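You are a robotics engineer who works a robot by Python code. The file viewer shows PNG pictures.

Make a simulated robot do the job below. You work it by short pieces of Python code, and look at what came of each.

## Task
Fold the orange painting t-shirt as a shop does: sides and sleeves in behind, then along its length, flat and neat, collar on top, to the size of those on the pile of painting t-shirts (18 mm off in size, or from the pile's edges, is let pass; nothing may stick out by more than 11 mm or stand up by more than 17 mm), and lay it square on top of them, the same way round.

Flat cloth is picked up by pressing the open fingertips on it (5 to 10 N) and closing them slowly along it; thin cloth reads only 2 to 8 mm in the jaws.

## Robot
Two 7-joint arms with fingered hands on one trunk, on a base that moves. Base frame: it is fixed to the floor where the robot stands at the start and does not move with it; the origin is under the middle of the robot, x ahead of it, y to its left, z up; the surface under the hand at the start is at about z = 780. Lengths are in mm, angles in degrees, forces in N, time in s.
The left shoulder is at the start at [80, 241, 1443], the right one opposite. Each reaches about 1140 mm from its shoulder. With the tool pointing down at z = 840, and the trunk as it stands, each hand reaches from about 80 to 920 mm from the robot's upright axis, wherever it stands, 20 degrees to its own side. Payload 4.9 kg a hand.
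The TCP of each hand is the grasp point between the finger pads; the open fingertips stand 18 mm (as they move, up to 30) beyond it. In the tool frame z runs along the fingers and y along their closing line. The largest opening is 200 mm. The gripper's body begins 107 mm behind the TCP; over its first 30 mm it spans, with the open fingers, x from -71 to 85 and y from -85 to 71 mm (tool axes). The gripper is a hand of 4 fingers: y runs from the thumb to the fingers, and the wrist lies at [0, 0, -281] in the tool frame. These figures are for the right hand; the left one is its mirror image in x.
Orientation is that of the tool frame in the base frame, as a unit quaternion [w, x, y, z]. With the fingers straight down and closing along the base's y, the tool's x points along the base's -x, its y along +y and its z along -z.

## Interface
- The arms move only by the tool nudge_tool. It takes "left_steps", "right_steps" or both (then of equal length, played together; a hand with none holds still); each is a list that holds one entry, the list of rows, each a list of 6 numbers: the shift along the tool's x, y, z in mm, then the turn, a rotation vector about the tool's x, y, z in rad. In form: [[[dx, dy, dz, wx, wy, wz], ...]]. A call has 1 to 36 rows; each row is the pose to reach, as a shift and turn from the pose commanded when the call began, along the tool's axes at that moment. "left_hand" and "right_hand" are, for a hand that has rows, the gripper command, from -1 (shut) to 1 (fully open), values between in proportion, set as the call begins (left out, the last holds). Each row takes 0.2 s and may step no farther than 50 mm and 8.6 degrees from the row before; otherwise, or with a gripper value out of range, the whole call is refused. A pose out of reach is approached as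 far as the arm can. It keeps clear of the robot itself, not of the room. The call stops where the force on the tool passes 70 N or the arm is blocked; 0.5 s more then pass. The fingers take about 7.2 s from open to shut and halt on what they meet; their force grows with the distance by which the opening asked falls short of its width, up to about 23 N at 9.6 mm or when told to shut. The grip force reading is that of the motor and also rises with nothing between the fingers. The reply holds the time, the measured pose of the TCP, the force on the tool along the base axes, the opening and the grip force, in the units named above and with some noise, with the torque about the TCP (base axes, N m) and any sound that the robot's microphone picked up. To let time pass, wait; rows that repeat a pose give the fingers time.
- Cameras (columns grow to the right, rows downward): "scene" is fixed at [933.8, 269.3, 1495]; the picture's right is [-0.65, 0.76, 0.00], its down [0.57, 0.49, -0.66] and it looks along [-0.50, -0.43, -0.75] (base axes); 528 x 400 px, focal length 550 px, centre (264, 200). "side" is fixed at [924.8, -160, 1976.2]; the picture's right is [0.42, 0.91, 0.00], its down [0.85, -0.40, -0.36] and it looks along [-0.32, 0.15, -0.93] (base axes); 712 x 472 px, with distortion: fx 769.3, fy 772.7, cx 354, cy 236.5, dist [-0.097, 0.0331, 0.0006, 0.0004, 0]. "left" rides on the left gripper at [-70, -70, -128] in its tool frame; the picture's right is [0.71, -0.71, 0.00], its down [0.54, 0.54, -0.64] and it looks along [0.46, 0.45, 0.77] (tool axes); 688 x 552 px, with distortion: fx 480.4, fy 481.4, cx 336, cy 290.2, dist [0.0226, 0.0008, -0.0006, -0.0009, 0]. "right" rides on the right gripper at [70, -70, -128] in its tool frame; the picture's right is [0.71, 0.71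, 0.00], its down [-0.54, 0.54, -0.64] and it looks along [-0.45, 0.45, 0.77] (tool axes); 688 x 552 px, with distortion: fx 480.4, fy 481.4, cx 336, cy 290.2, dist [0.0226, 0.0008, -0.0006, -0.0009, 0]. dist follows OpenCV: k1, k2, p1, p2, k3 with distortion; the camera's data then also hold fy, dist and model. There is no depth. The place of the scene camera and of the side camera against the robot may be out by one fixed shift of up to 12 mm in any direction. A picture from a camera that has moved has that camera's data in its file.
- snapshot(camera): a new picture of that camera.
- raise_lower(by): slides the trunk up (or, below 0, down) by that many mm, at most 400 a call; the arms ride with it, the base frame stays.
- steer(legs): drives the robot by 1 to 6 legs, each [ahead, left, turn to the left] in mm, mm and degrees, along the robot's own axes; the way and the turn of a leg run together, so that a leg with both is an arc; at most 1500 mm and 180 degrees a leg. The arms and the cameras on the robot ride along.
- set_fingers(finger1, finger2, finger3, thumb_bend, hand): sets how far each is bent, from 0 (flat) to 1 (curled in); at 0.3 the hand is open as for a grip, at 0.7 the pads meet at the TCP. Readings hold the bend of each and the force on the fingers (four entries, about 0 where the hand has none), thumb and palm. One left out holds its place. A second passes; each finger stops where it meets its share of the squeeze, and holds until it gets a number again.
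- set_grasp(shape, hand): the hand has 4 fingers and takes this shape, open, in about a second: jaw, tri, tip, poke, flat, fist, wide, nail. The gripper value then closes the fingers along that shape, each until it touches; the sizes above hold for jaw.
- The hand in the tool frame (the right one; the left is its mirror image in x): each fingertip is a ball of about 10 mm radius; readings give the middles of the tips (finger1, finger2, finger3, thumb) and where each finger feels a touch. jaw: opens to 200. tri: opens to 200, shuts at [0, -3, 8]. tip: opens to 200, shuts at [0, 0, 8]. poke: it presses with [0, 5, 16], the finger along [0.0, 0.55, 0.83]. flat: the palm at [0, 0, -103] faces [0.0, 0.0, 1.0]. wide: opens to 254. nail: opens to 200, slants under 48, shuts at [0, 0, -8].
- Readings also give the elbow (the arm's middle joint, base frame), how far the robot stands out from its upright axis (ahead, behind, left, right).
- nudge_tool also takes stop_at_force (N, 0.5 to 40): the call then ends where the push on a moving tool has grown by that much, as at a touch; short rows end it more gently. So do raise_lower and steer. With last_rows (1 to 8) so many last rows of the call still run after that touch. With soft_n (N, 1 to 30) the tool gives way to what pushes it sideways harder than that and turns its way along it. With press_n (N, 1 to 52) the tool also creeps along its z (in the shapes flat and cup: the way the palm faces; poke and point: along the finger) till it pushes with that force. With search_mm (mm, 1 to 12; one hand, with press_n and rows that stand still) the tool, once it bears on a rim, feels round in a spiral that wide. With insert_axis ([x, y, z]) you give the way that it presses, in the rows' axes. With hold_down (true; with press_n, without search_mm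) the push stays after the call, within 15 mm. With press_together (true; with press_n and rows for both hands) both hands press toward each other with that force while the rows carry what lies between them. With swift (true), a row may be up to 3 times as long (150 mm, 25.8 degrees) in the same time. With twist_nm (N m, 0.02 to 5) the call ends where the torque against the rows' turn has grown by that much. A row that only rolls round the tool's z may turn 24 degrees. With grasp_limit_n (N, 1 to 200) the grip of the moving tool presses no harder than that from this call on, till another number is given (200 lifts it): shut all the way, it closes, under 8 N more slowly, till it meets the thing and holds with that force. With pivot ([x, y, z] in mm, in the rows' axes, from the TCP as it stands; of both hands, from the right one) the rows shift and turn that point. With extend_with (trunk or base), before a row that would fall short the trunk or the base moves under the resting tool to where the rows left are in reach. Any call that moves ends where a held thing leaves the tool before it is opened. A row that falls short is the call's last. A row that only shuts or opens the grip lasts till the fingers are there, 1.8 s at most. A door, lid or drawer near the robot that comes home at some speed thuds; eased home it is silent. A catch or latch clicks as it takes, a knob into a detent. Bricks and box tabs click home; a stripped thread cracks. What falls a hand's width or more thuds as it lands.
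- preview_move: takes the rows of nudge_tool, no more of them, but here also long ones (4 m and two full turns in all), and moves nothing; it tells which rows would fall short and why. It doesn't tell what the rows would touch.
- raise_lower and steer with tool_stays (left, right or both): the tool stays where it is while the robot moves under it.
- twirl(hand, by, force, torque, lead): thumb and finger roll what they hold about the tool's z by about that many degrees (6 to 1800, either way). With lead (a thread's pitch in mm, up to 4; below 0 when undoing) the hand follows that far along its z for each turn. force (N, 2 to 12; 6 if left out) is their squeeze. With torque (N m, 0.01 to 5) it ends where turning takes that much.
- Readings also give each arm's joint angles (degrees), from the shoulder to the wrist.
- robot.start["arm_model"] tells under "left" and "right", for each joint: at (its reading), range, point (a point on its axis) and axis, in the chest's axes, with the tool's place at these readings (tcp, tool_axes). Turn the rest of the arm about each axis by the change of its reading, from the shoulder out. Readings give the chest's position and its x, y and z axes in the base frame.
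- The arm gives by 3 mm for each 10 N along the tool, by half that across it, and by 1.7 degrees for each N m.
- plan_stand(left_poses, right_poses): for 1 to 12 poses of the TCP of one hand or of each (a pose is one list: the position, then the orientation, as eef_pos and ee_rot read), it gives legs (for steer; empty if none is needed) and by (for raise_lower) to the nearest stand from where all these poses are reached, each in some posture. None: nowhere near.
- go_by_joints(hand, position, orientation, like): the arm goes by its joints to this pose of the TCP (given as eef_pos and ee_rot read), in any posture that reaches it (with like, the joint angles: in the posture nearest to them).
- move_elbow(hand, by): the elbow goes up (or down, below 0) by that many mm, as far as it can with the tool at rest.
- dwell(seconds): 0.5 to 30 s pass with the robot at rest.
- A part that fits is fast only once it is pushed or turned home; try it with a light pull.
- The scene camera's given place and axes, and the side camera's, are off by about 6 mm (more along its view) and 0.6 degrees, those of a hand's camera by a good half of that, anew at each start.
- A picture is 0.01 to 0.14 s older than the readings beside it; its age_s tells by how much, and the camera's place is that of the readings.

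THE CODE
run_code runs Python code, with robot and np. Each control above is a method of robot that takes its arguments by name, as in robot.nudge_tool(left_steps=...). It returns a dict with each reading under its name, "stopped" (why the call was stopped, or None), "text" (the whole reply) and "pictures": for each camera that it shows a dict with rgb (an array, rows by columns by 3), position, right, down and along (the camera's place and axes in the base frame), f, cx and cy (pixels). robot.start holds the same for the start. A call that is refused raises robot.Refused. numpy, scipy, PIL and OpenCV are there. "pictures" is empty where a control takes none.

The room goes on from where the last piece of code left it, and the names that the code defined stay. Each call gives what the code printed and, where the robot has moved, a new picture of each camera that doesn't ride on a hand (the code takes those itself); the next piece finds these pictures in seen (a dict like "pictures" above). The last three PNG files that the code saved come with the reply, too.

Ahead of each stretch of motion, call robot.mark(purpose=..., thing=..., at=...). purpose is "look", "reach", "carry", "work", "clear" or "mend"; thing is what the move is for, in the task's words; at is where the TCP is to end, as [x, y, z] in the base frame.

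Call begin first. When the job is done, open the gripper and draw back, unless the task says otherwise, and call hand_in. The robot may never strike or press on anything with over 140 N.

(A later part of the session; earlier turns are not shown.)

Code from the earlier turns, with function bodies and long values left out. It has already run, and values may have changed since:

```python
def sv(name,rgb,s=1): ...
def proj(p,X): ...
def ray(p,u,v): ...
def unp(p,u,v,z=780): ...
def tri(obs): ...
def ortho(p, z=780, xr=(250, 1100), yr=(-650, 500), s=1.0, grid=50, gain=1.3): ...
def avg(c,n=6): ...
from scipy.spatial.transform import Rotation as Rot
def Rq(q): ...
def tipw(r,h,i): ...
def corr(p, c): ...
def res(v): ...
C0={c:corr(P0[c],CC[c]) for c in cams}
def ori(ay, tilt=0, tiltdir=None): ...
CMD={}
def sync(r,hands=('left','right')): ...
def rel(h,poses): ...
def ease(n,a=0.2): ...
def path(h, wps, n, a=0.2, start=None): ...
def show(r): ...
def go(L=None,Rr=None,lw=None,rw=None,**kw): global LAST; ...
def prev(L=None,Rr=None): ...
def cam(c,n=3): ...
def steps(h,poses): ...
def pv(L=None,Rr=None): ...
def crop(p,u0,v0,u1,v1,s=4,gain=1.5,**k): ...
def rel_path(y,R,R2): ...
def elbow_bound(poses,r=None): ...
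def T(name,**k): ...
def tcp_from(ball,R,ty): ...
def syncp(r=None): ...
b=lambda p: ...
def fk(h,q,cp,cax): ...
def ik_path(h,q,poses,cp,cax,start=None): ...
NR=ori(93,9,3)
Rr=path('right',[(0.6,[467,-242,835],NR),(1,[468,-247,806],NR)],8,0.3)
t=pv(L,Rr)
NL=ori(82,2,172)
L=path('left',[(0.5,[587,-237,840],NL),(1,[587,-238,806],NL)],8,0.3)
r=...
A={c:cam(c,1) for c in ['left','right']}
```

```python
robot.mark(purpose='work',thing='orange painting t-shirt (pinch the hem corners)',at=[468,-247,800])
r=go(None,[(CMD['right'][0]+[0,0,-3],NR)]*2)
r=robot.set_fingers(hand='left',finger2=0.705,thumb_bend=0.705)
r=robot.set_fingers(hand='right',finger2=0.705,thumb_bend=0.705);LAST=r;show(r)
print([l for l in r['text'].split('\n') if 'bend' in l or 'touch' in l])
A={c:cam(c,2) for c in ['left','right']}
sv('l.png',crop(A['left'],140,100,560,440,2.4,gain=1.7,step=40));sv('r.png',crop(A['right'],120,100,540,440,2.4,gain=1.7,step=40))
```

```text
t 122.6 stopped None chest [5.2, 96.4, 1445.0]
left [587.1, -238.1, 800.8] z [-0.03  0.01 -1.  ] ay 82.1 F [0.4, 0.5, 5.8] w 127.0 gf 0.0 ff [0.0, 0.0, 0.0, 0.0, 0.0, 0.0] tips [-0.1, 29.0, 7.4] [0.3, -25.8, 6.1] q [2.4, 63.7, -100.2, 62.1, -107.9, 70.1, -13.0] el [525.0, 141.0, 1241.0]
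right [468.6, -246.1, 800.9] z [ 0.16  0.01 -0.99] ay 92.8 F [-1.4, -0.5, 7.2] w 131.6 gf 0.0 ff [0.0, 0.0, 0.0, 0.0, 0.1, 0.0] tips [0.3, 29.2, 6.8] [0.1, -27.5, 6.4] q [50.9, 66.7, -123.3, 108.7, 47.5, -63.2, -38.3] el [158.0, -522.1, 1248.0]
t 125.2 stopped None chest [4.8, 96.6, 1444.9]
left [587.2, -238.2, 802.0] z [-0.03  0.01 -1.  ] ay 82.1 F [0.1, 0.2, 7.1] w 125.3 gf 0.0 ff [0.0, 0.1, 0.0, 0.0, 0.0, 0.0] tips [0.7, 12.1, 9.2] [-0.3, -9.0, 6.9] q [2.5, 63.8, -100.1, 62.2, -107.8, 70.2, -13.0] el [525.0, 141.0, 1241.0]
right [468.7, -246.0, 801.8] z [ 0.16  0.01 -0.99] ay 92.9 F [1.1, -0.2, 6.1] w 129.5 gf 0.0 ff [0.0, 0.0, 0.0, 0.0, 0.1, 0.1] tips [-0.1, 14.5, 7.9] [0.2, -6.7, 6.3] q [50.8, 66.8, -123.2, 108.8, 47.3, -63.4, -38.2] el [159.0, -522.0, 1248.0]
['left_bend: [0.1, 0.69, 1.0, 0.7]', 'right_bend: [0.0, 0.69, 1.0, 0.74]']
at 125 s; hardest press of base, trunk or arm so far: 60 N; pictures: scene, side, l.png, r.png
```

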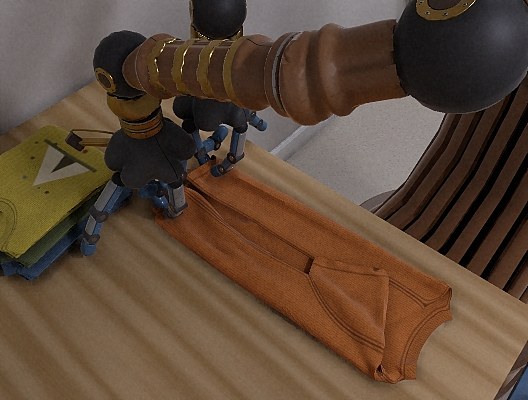

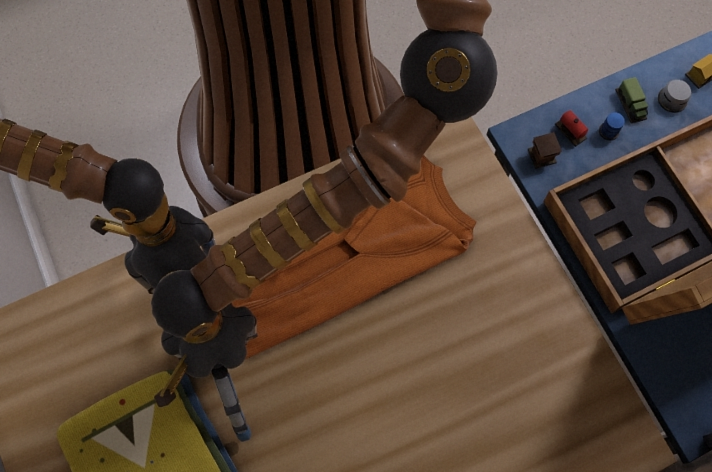

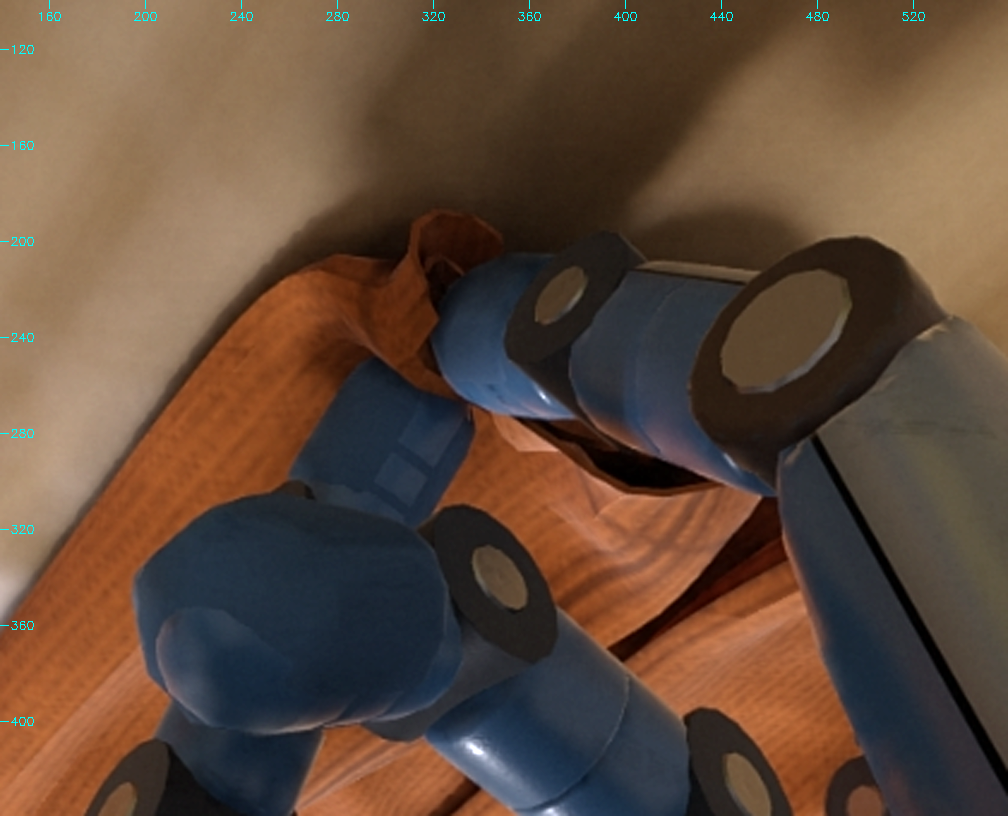

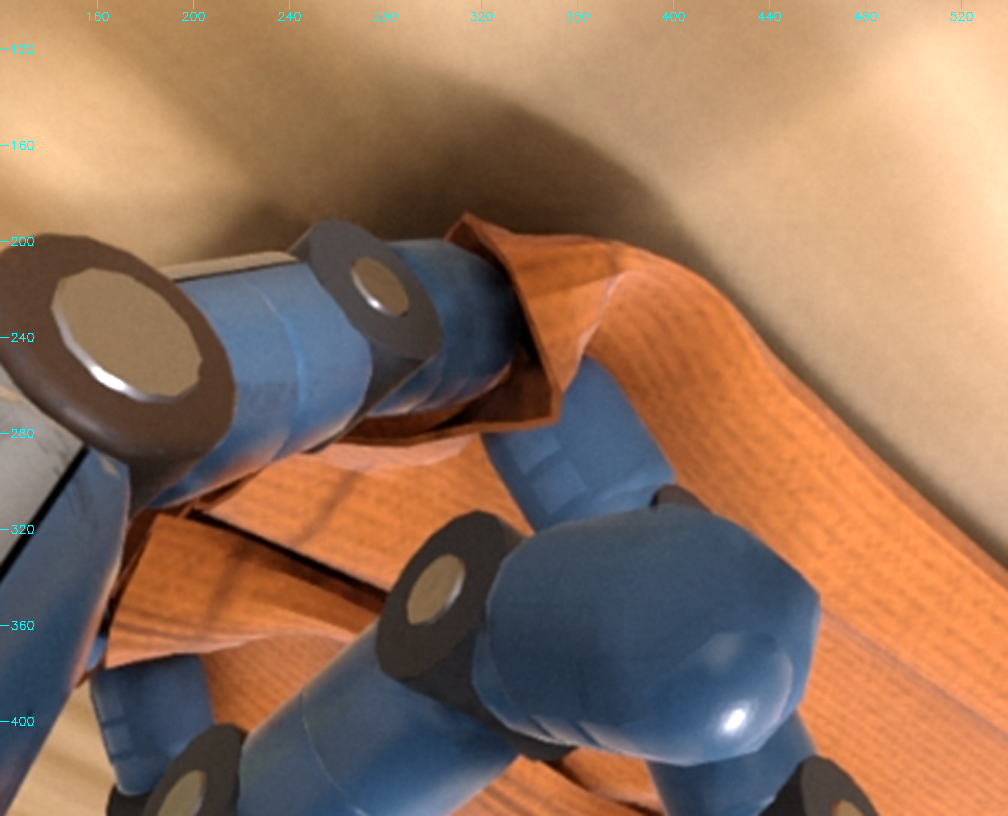

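```python
r=robot.set_fingers(hand='left',finger2=0.725,thumb_bend=0.725)
r=robot.set_fingers(hand='right',finger2=0.725,thumb_bend=0.725);LAST=r;show(r)
syncp()
robot.mark(purpose='work',thing='orange painting t-shirt (fold along its length)',at=[445,180,830])
L=path('left',[(1,[587,-228,865],ori(86,2,176))],7,0.3)
Rr=path('right',[(1,[466,-235,865],NR)],7,0.3)
print(elbow_bound(Rr))
r=go(L,Rr);print([l for l in r['text'].split('\n') if 'bend' in l or 'touch' in l or 'leant' in l])
A={c:cam(c,2) for c in ['left','right','scene']}
sv('l.png',crop(A['left'],0,0,688,552,1.3,gain=1.6,step=40));sv('r.png',crop(A['right'],0,0,688,552,1.3,gain=1.6,step=40));sv('a.png',crop(A['scene'],110,90,490,400,3,gain=1.8))
```

```text
t 127.4 stopped None chest [5.0, 96.4, 1445.0]
left [587.0, -238.3, 801.5] z [-0.03  0.   -1.  ] ay 82.0 F [0.0, -1.2, 6.5] w 124.9 gf 0.0 ff [0.0, 0.0, 0.0, 0.1, 0.0, 0.1] tips [1.1, 12.1, 8.2] [-0.3, -7.9, 5.3] q [2.6, 63.8, -100.2, 62.3, -107.9, 70.1, -13.0] el [525.0, 141.0, 1241.0]
right [468.9, -245.8, 801.8] z [ 0.16  0.01 -0.99] ay 92.8 F [1.0, 0.2, 6.1] w 129.5 gf 0.1 ff [0.0, 0.0, 0.0, 0.0, 0.0, 0.1] tips [0.7, 10.8, 7.4] [0.2, -8.7, 8.1] q [50.9, 66.8, -123.2, 108.8, 47.4, -63.3, -38.2] el [158.0, -522.0, 1248.0]
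-537
t 129.3 stopped None chest [6.3, 95.6, 1444.9]
left [586.6, -227.9, 862.6] z [-0.03  0.   -1.  ] ay 85.9 F [-1.0, -0.2, 0.6] w 124.9 gf 0.1 ff [0.0, 0.0, 0.0, 0.1, 0.0, 0.0] tips [0.3, 12.2, 7.9] [0.2, -7.0, 5.5] q [7.2, 67.7, -99.8, 72.5, -107.4, 74.7, -4.8] el [550.0, 169.0, 1269.0]
right [466.2, -235.9, 862.0] z [ 0.16  0.01 -0.99] ay 92.8 F [-1.1, -1.1, -1.1] w 129.5 gf 0.0 ff [0.0, 0.1, 0.0, 0.0, 0.0, 0.0] tips [0.7, 10.8, 7.4] [0.0, -8.9, 7.2] q [51.2, 70.3, -119.6, 115.9, 50.2, -68.7, -35.6] el [161.0, -534.0, 1275.0]
['left_bend: [0.1, 0.69, 1.0, 0.71]', 'right_bend: [0.0, 0.7, 1.0, 0.7]']
at 130 s; hardest press of base, trunk or arm so far: 60 N; pictures: scene, side, l.png, r.png, a.png
```

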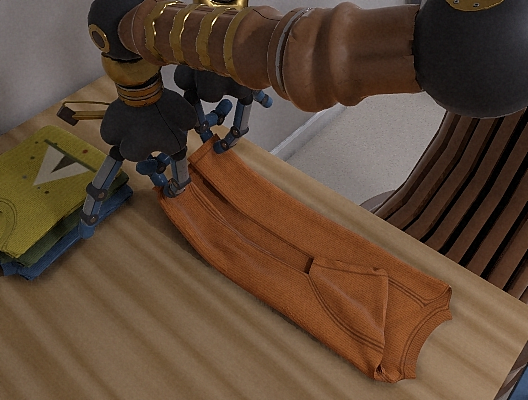

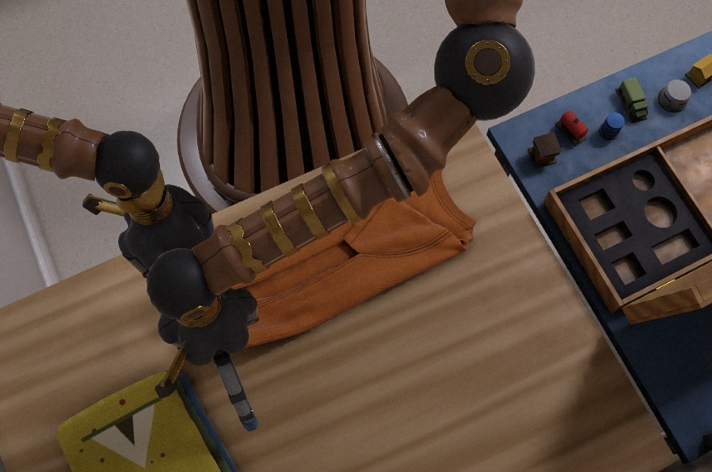

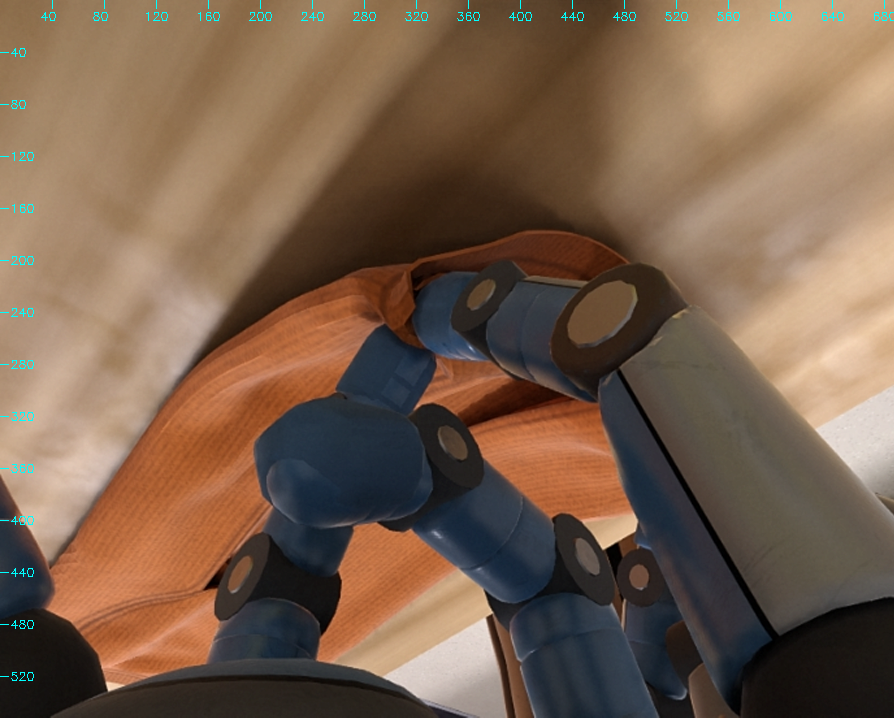

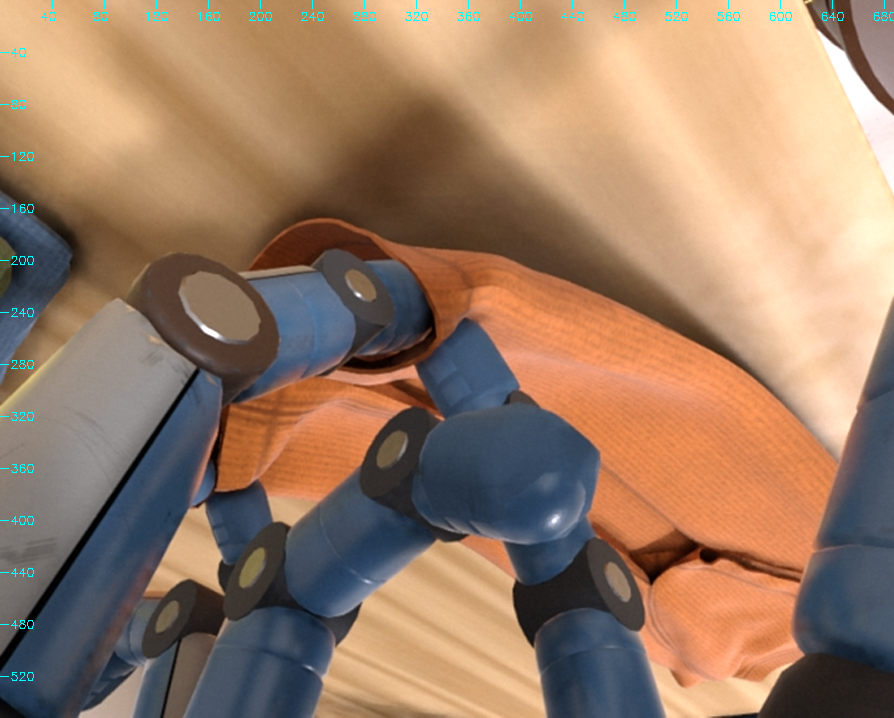

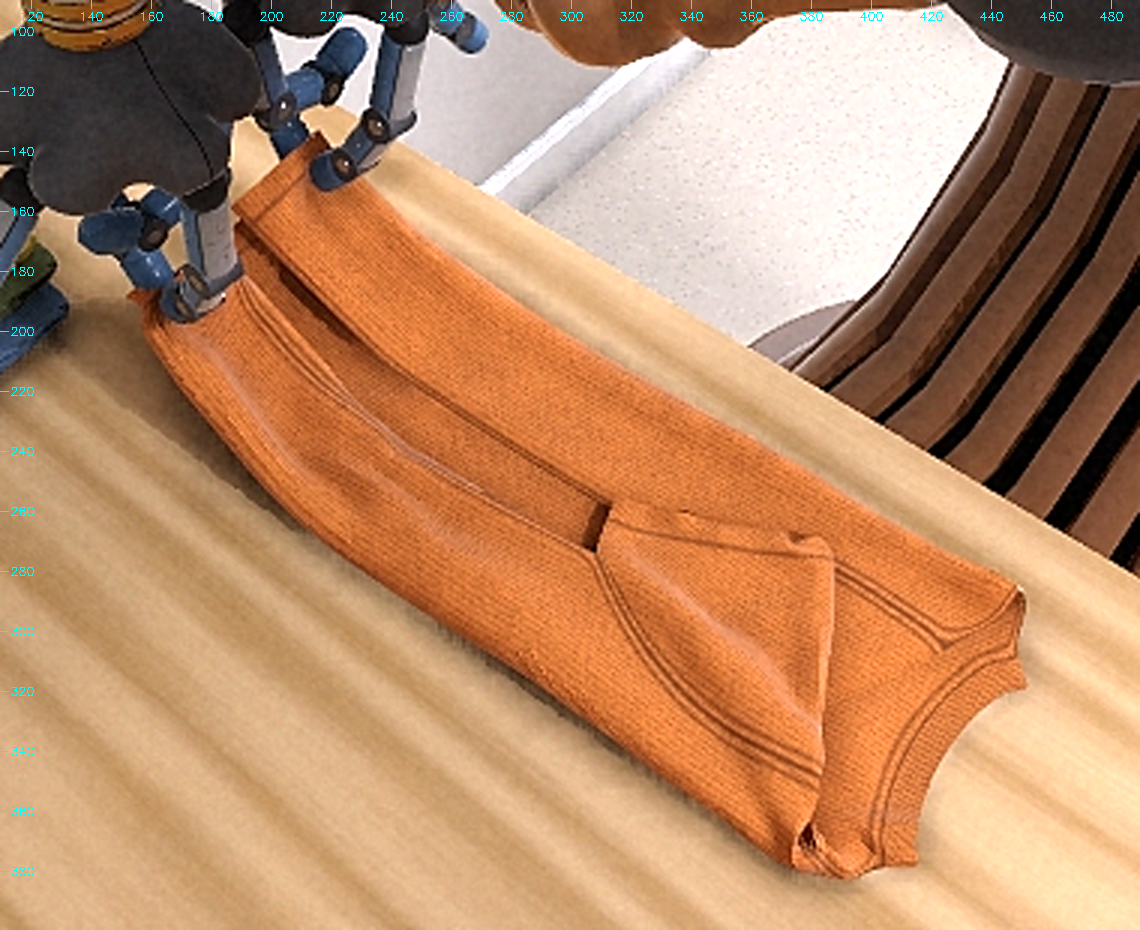

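```python
cN=unp(A['scene'],451.5,318.5,785);cF=unp(A['scene'],415,377.5,785);print(cN,cF)
syncp()
def hp(y,z,s,tilt,leanL=2,leanR=8,xc=None):
    xc=528-(y+240)*0.053 if xc is None else xc
    Tt=Rot.from_rotvec(np.radians(tilt)*np.array([-np.cos(np.radians(3)),-np.sin(np.radians(3)),0])).as_matrix()
    return (np.array([xc+s/2,y+s/2*0.053,z]),Tt@ori(93,leanL,183)),(np.array([xc-s/2,y-s/2*0.053,z]),Tt@ori(93,leanR,3))
print(hp(0,0,130,20)[0][1][:,2])
W=[(0.3,hp(-180,940,126,0)),(0.65,hp(-95,990,132,2)),(1,hp(10,992,136,6))]
L=path('left',[(s,*w[0]) for s,w in W],16,0.25);Rr=path('right',[(s,*w[1]) for s,w in W],16,0.25)
W2=[hp(110,925,138,14),hp(172,826,138,20)]
t=pv(L+[w[0] for w in W2],Rr+[w[1] for w in W2]);print(t,elbow_bound(Rr),steps('left',L))
if 'every row' in t:
    r=go(L,Rr);print([l for l in r['text'].split('\n') if 'bend' in l or 'touch' in l or 'leant' in l])
    A={c:cam(c,2) for c in ['left','right','scene']}
    sv('l.png',crop(A['left'],0,0,688,552,1.3,gain=1.6,step=40));sv('r.png',crop(A['right'],0,0,688,552,1.3,gain=1.6,step=40));sv('a.png',crop(A['scene'],110,90,490,400,3,gain=1.8))
```

```text
[455.38486735 221.75502534 785.        ] [566.64127948 226.79082625 785.        ]
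[-0.01696262 -0.34316985 -0.93912019]
every row is in reach -538 (23.0, 1.8)
t 133.8 stopped None chest [6.9, 98.8, 1444.0]
left [582.4, 13.3, 991.2] z [-0.03 -0.1  -0.99] ay 92.9 F [-0.4, 0.3, -1.7] w 124.9 gf 0.0 ff [0.0, 0.0, 0.0, 0.1, 0.1, 0.0] tips [0.3, 12.2, 7.9] [0.2, -7.0, 5.5] q [46.6, 74.5, -102.5, 116.0, -108.1, 80.0, 4.3] el [559.0, 455.0, 1316.0]
right [446.6, 5.1, 991.3] z [ 0.15 -0.09 -0.99] ay 92.9 F [1.3, -1.5, 0.7] w 129.5 gf 0.1 ff [0.0, 0.0, 0.0, 0.0, 0.0, 0.0] tips [0.7, 10.8, 7.4] [0.0, -8.9, 7.2] q [18.0, 70.7, -103.7, 123.7, 57.6, -94.9, -5.5] el [348.0, -380.0, 1287.0]
['left_bend: [0.1, 0.69, 1.0, 0.71]', 'right_bend: [0.0, 0.7, 1.0, 0.7]']
at 134 s; hardest press of base, trunk or arm so far: 60 N; pictures: scene, side, l.png, r.png, a.png
```

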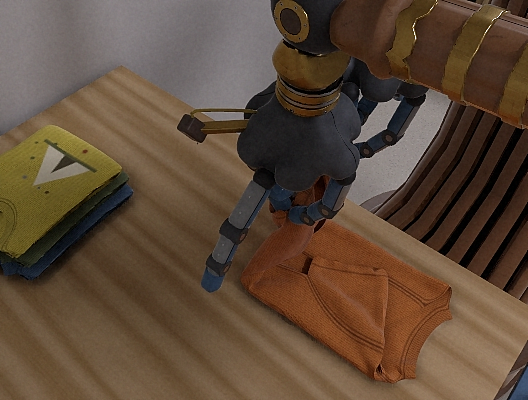

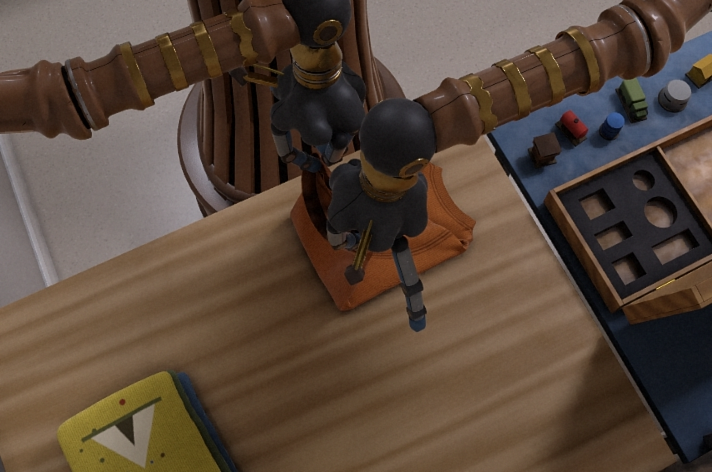

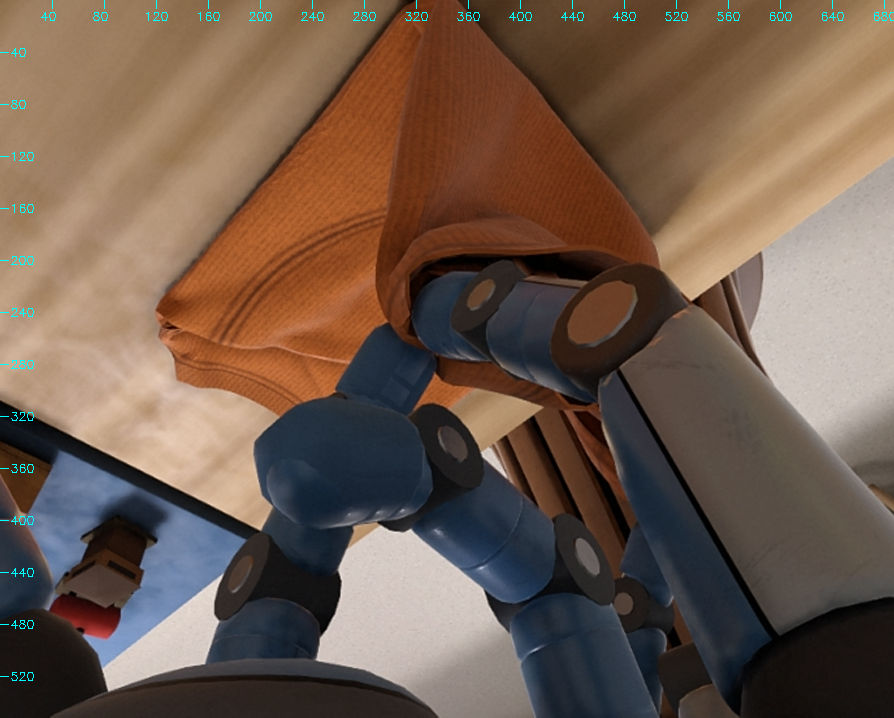

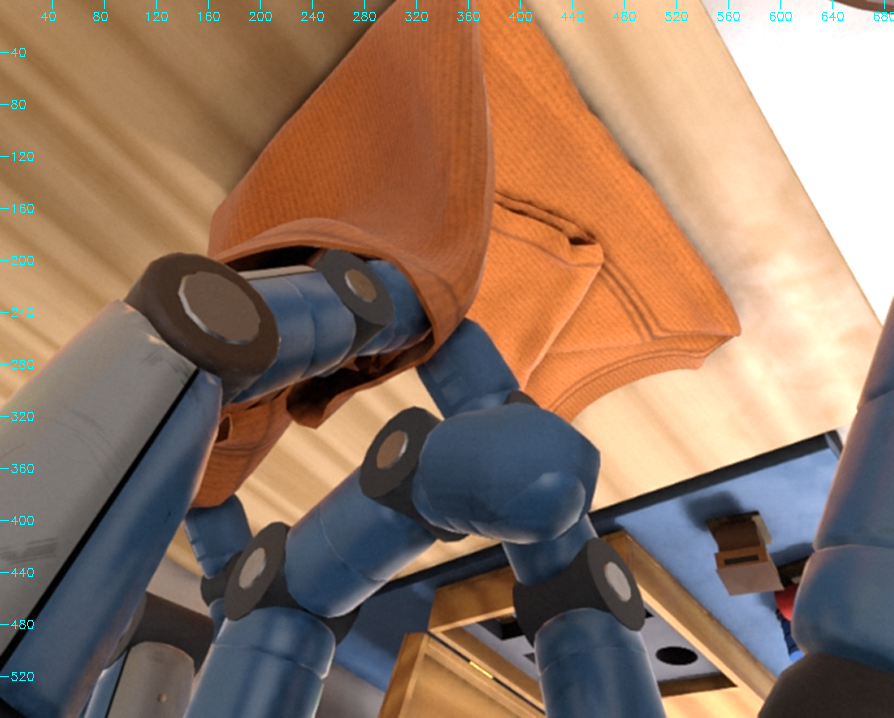

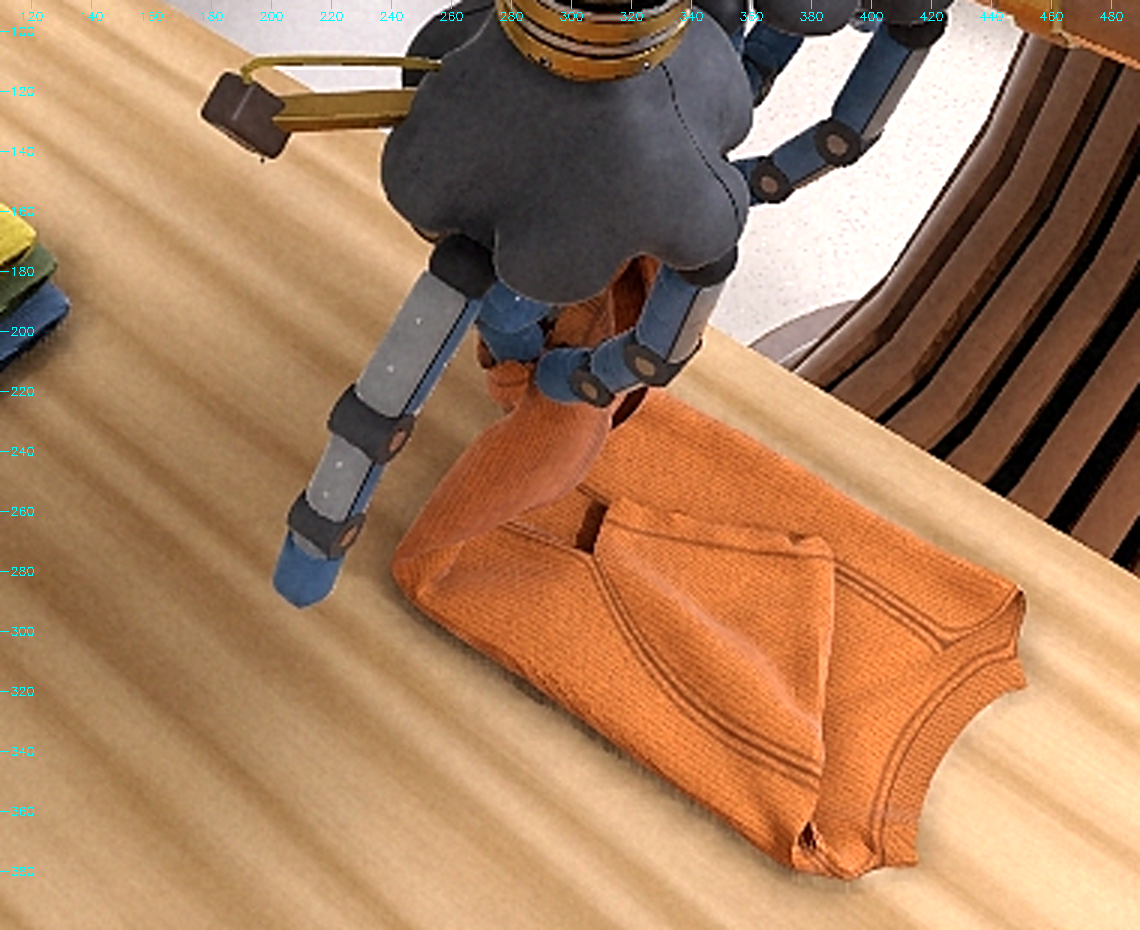

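```python
W=[(0.5,hp(105,930,138,14,xc=513)),(1,hp(172,832,138,20,xc=511))]
L=path('left',[(s,*w[0]) for s,w in W],15,0.25);Rr=path('right',[(s,*w[1]) for s,w in W],15,0.25)
t=pv(L,Rr);print(t,elbow_bound(Rr),steps('left',L))
if 'every row' in t:
    r=go(L,Rr);print([l for l in r['text'].split('\n') if 'bend' in l or 'touch' in l or 'leant' in l])
    A={c:cam(c,2) for c in ['left','right','scene','side']}
    sv('l.png',np.hstack([crop(A['left'],0,0,688,552,1.1,gain=1.6,step=40),crop(A['right'],0,0,688,552,1.1,gain=1.6,step=40)]));sv('o.png',ortho(A['side'],800,(350,700),(-100,320),2.5,50,gain=1.7));sv('a.png',crop(A['scene'],200,150,528,400,3,gain=1.8))
```

```text
every row is in reach -374 (19.5, 1.3)
t 137.4 stopped None chest [6.3, 102.1, 1444.4]
left [579.8, 174.6, 831.5] z [-0.01 -0.35 -0.94] ay 92.7 F [-2.5, -1.0, 0.6] w 124.9 gf 0.1 ff [0.0, 0.1, 0.1, 0.1, 0.0, 0.0] tips [0.3, 12.2, 7.9] [-0.2, -7.3, 8.0] q [77.1, 66.3, -122.6, 112.7, -116.4, 54.3, -23.7] el [404.0, 617.0, 1245.0]
right [441.6, 167.8, 831.2] z [ 0.15 -0.33 -0.93] ay 93.2 F [0.6, -0.9, 0.5] w 129.5 gf 0.0 ff [0.0, 0.0, 0.1, 0.0, 0.0, 0.0] tips [0.7, 10.8, 7.4] [0.0, -8.9, 7.2] q [-16.5, 60.8, -105.7, 88.7, 52.2, -95.5, -0.6] el [380.0, -137.0, 1217.0]
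['left_bend: [0.1, 0.69, 1.0, 0.71]', 'right_bend: [0.0, 0.7, 1.0, 0.7]']
at 139 s; hardest press of base, trunk or arm so far: 60 N; pictures: scene, side, l.png, o.png, a.png
```

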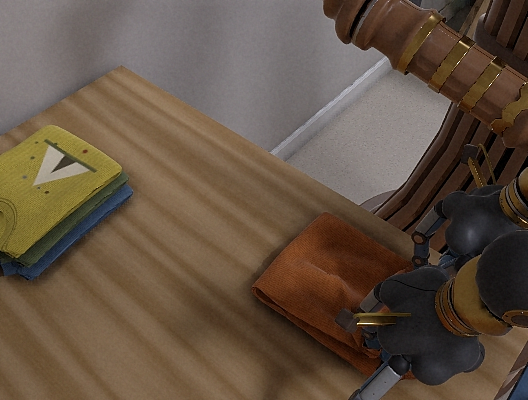

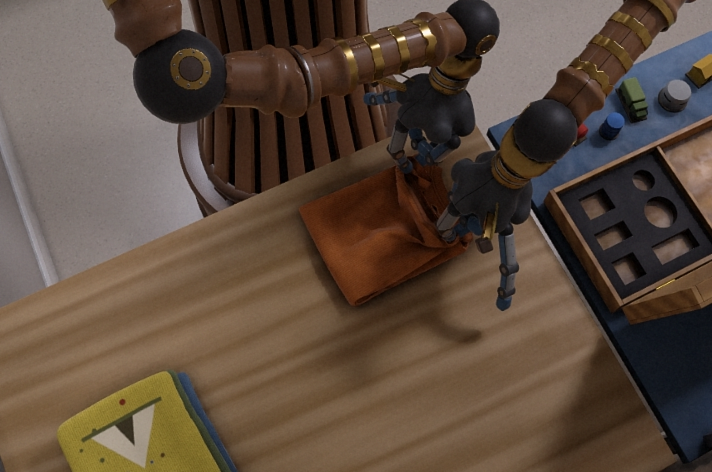

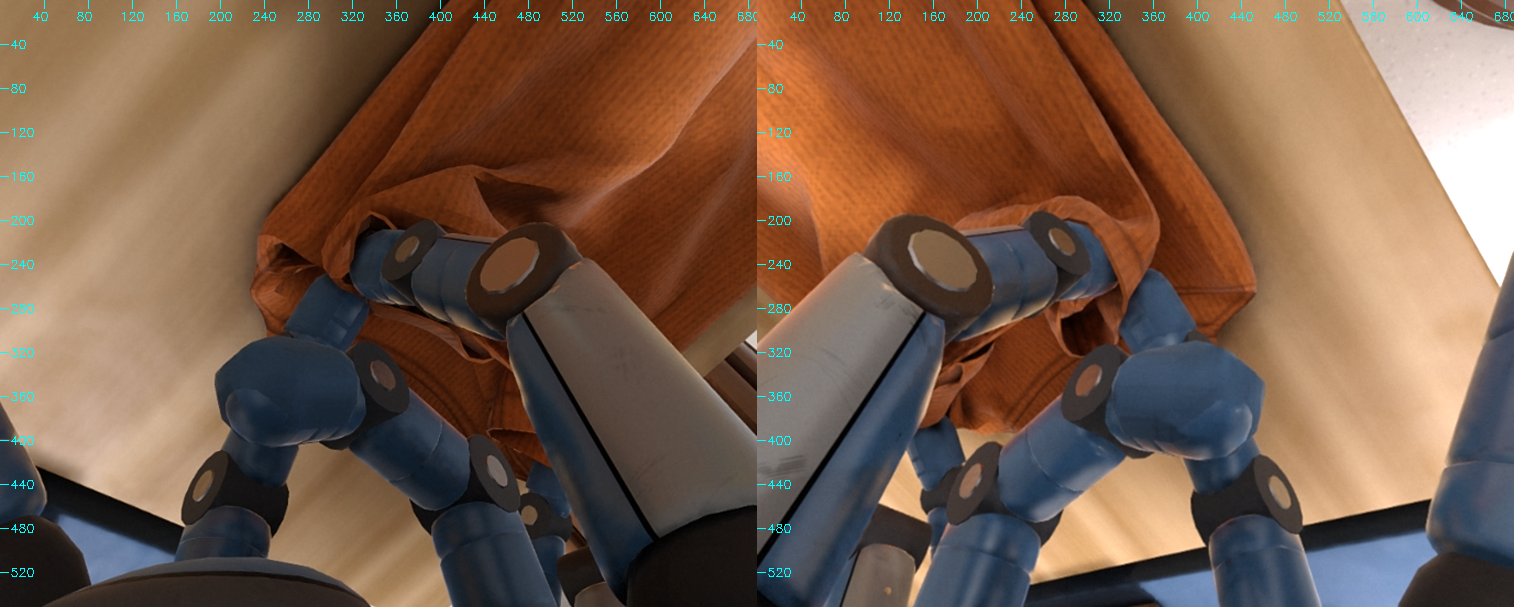

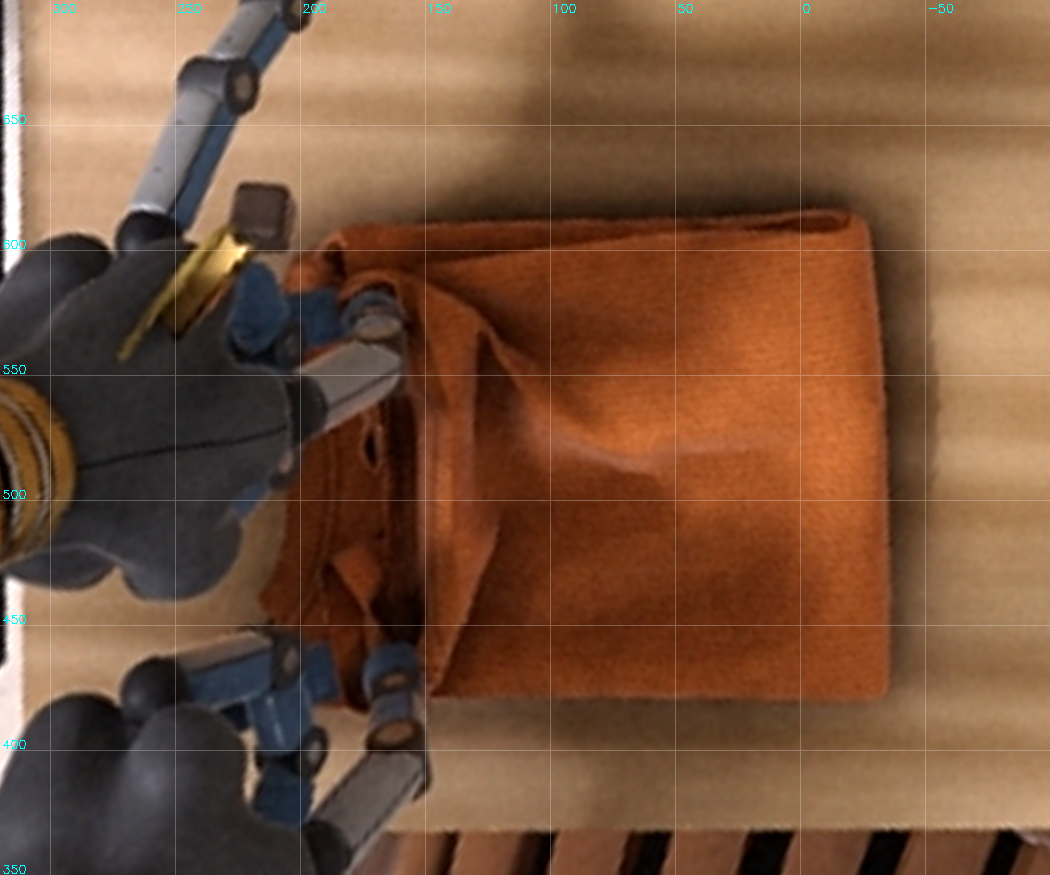

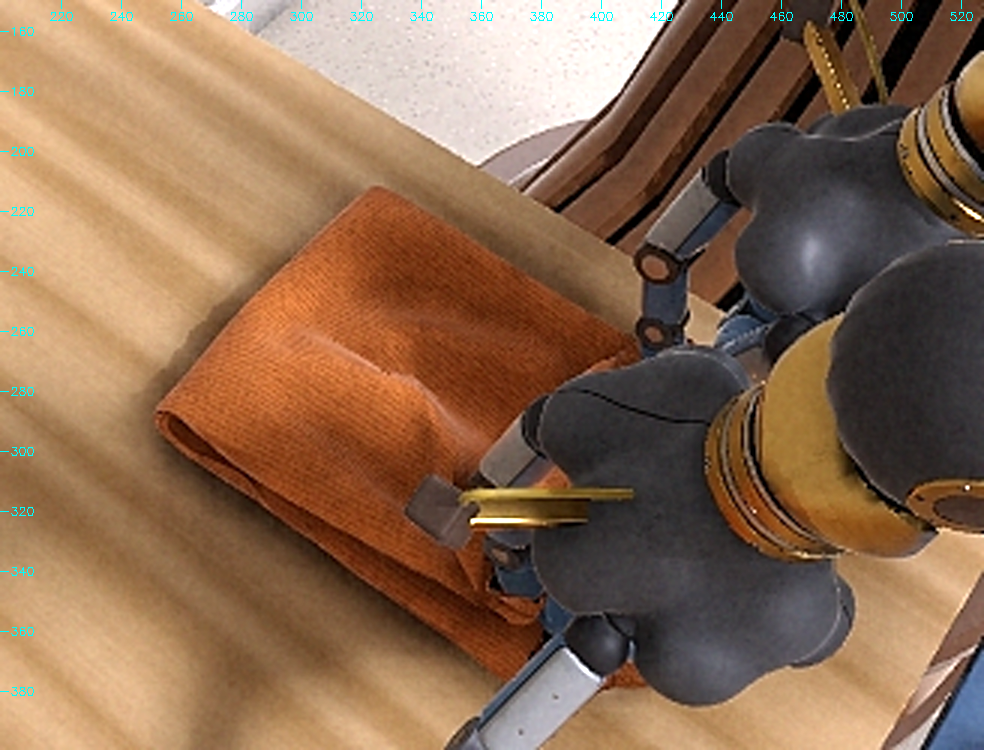

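```python
a,b_=hp(194,826,146,20,xc=516)
L=path('left',[(1,*a)],6,0.3);Rr=path('right',[(1,*b_)],6,0.3)
r=go(L,Rr)
robot.mark(purpose='clear',thing='orange painting t-shirt (hem)',at=[443,205,870])
r=robot.set_fingers(hand='left',finger2=0.61,thumb_bend=0.69)
r=robot.set_fingers(hand='right',finger2=0.61,thumb_bend=0.69)
W=[(0.5,hp(216,832,146,18,xc=516)),(1,hp(212,872,140,6,xc=516))]
L=path('left',[(s,*w[0]) for s,w in W],9,0.3);Rr=path('right',[(s,*w[1]) for s,w in W],9,0.3)
t=pv(L,Rr);print(t)
if 'every row' in t:
    r=go(L,Rr);print([l for l in r['text'].split('\n') if 'bend' in l or 'touch' in l or 'leant' in l])
    A={c:cam(c,3) for c in ['left','right','scene','side']}
    sv('l.png',np.hstack([crop(A['left'],0,0,688,552,1.1,gain=1.6,step=40),crop(A['right'],0,0,688,552,1.1,gain=1.6,step=40)]));sv('o.png',ortho(A['side'],805,(350,700),(-100,320),2.5,50,gain=1.7));sv('a.png',crop(A['scene'],200,150,528,400,3,gain=1.8))
```

```text
t 143.7 stopped None chest [6.5, 102.4, 1444.7]
left [588.9, 197.4, 824.5] z [-0.01 -0.35 -0.94] ay 92.8 F [-2.3, -1.5, 1.7] w 124.9 gf 0.0 ff [0.1, 0.1, 0.0, 0.0, 0.1, 0.0] tips [0.3, 12.2, 7.9] [-0.2, -7.3, 8.0] q [78.7, 66.8, -122.8, 110.7, -114.0, 53.4, -27.8] el [396.0, 625.0, 1248.0]
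right [442.4, 189.4, 825.8] z [ 0.15 -0.33 -0.93] ay 93.2 F [-0.6, -3.5, 1.5] w 129.8 gf 0.1 ff [0.1, 0.0, 0.0, 0.0, 0.1, 0.0] tips [0.7, 10.8, 7.4] [0.0, -8.9, 7.2] q [-19.9, 60.9, -104.9, 85.2, 53.0, -94.4, -0.7] el [379.0, -114.0, 1218.0]
every row is in reach
t 149.0 stopped None chest [6.8, 101.7, 1445.2]
left [586.1, 215.1, 871.5] z [-0.03 -0.11 -0.99] ay 93.2 F [-0.9, -1.1, -1.6] w 124.9 gf 0.1 ff [0.0, 0.1, 0.0, 0.0, 0.1, 0.1] tips [-0.2, 32.4, 8.9] [0.0, -8.8, 5.4] q [71.6, 72.8, -119.7, 116.5, -116.6, 67.7, -14.0] el [447.0, 607.0, 1294.0]
right [445.6, 207.3, 871.4] z [ 0.14 -0.1  -0.98] ay 93.0 F [-0.4, -0.1, -0.5] w 136.1 gf 0.0 ff [0.1, 0.0, 0.0, 0.0, 0.1, 0.0] tips [-1.4, 32.3, 7.6] [0.6, -8.7, 5.7] q [-11.1, 61.4, -102.1, 96.4, 51.9, -88.7, -0.2] el [384.0, -174.0, 1224.0]
['left_bend: [0.1, 0.61, 1.0, 0.7]', 'right_bend: [0.0, 0.61, 1.0, 0.7]']
at 149 s; hardest press of base, trunk or arm so far: 60 N; pictures: scene, side, l.png, o.png, a.png
```

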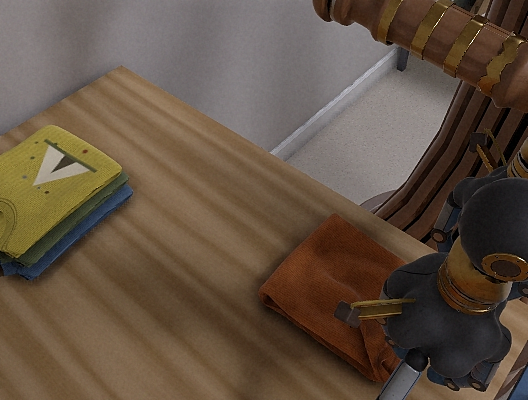

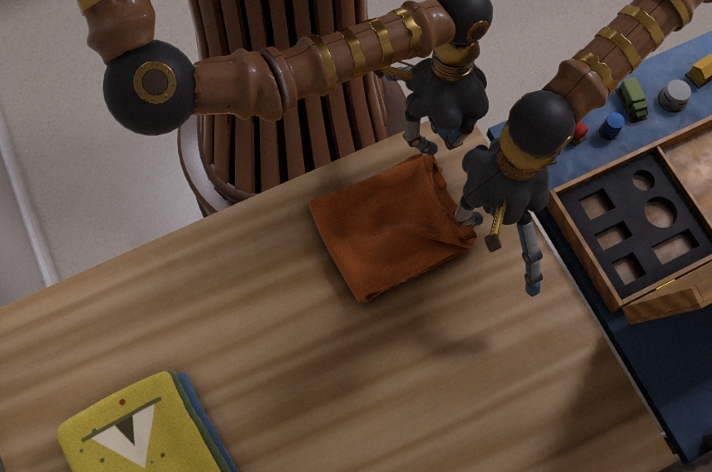

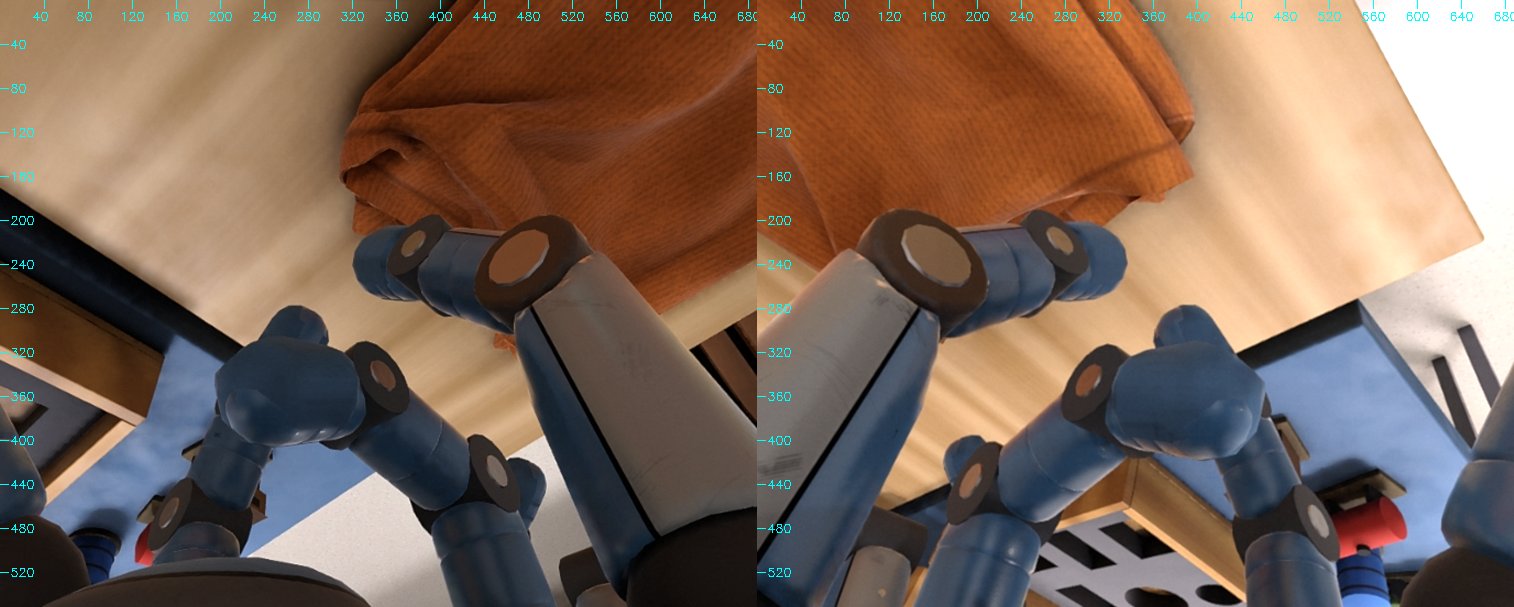

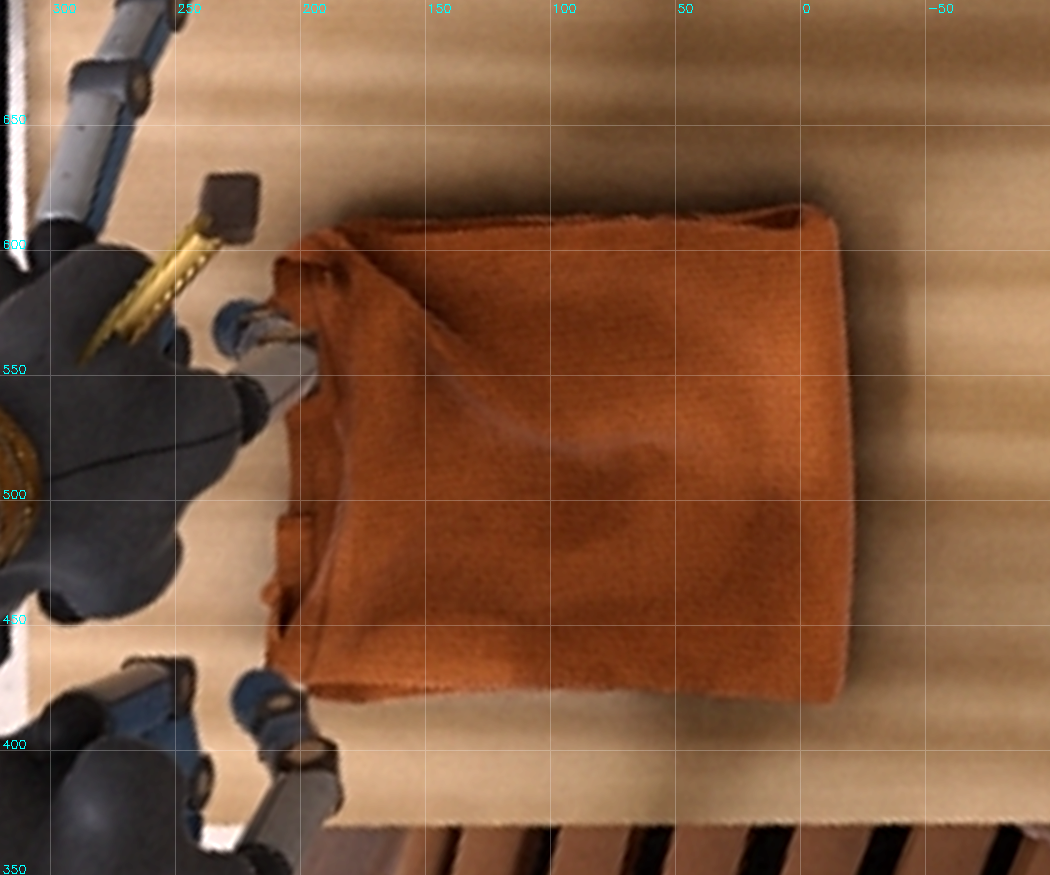

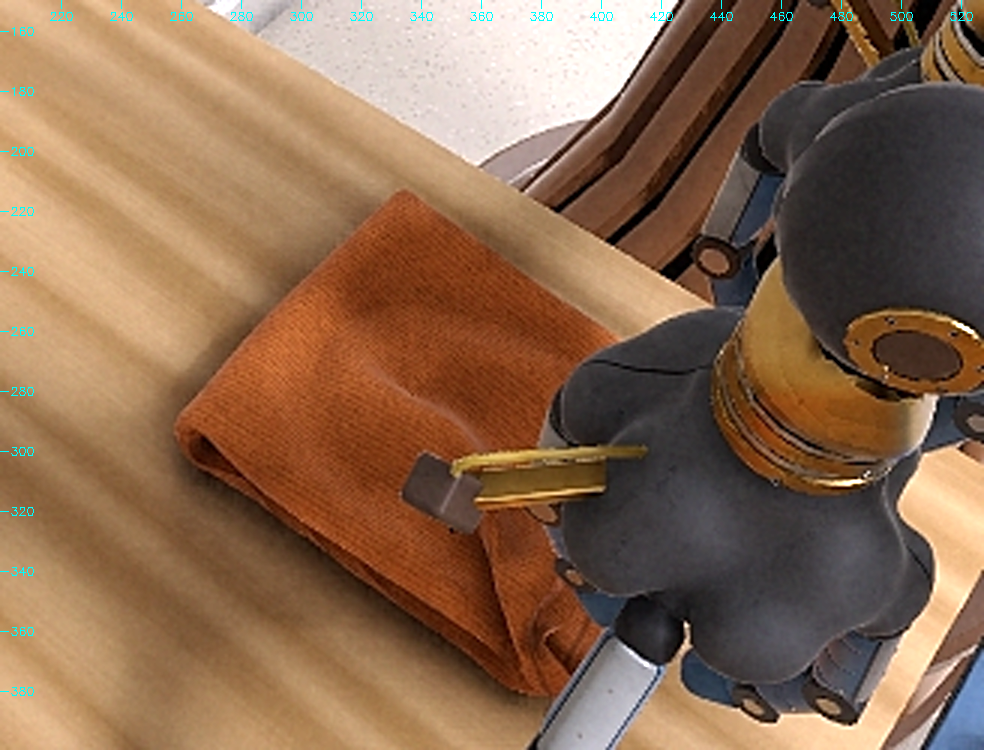

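```python
sv('a.png',crop(A['left'],280,0,688,340,3,gain=2,step=40));sv('b.png',crop(A['side'],295,135,495,315,6,gain=2.3));sv('c.png',crop(A['right'],0,0,440,280,3,gain=1.7,step=40))
```

```text
at 149 s; hardest press of base, trunk or arm so far: 60 N; pictures: a.png, b.png, c.png
```

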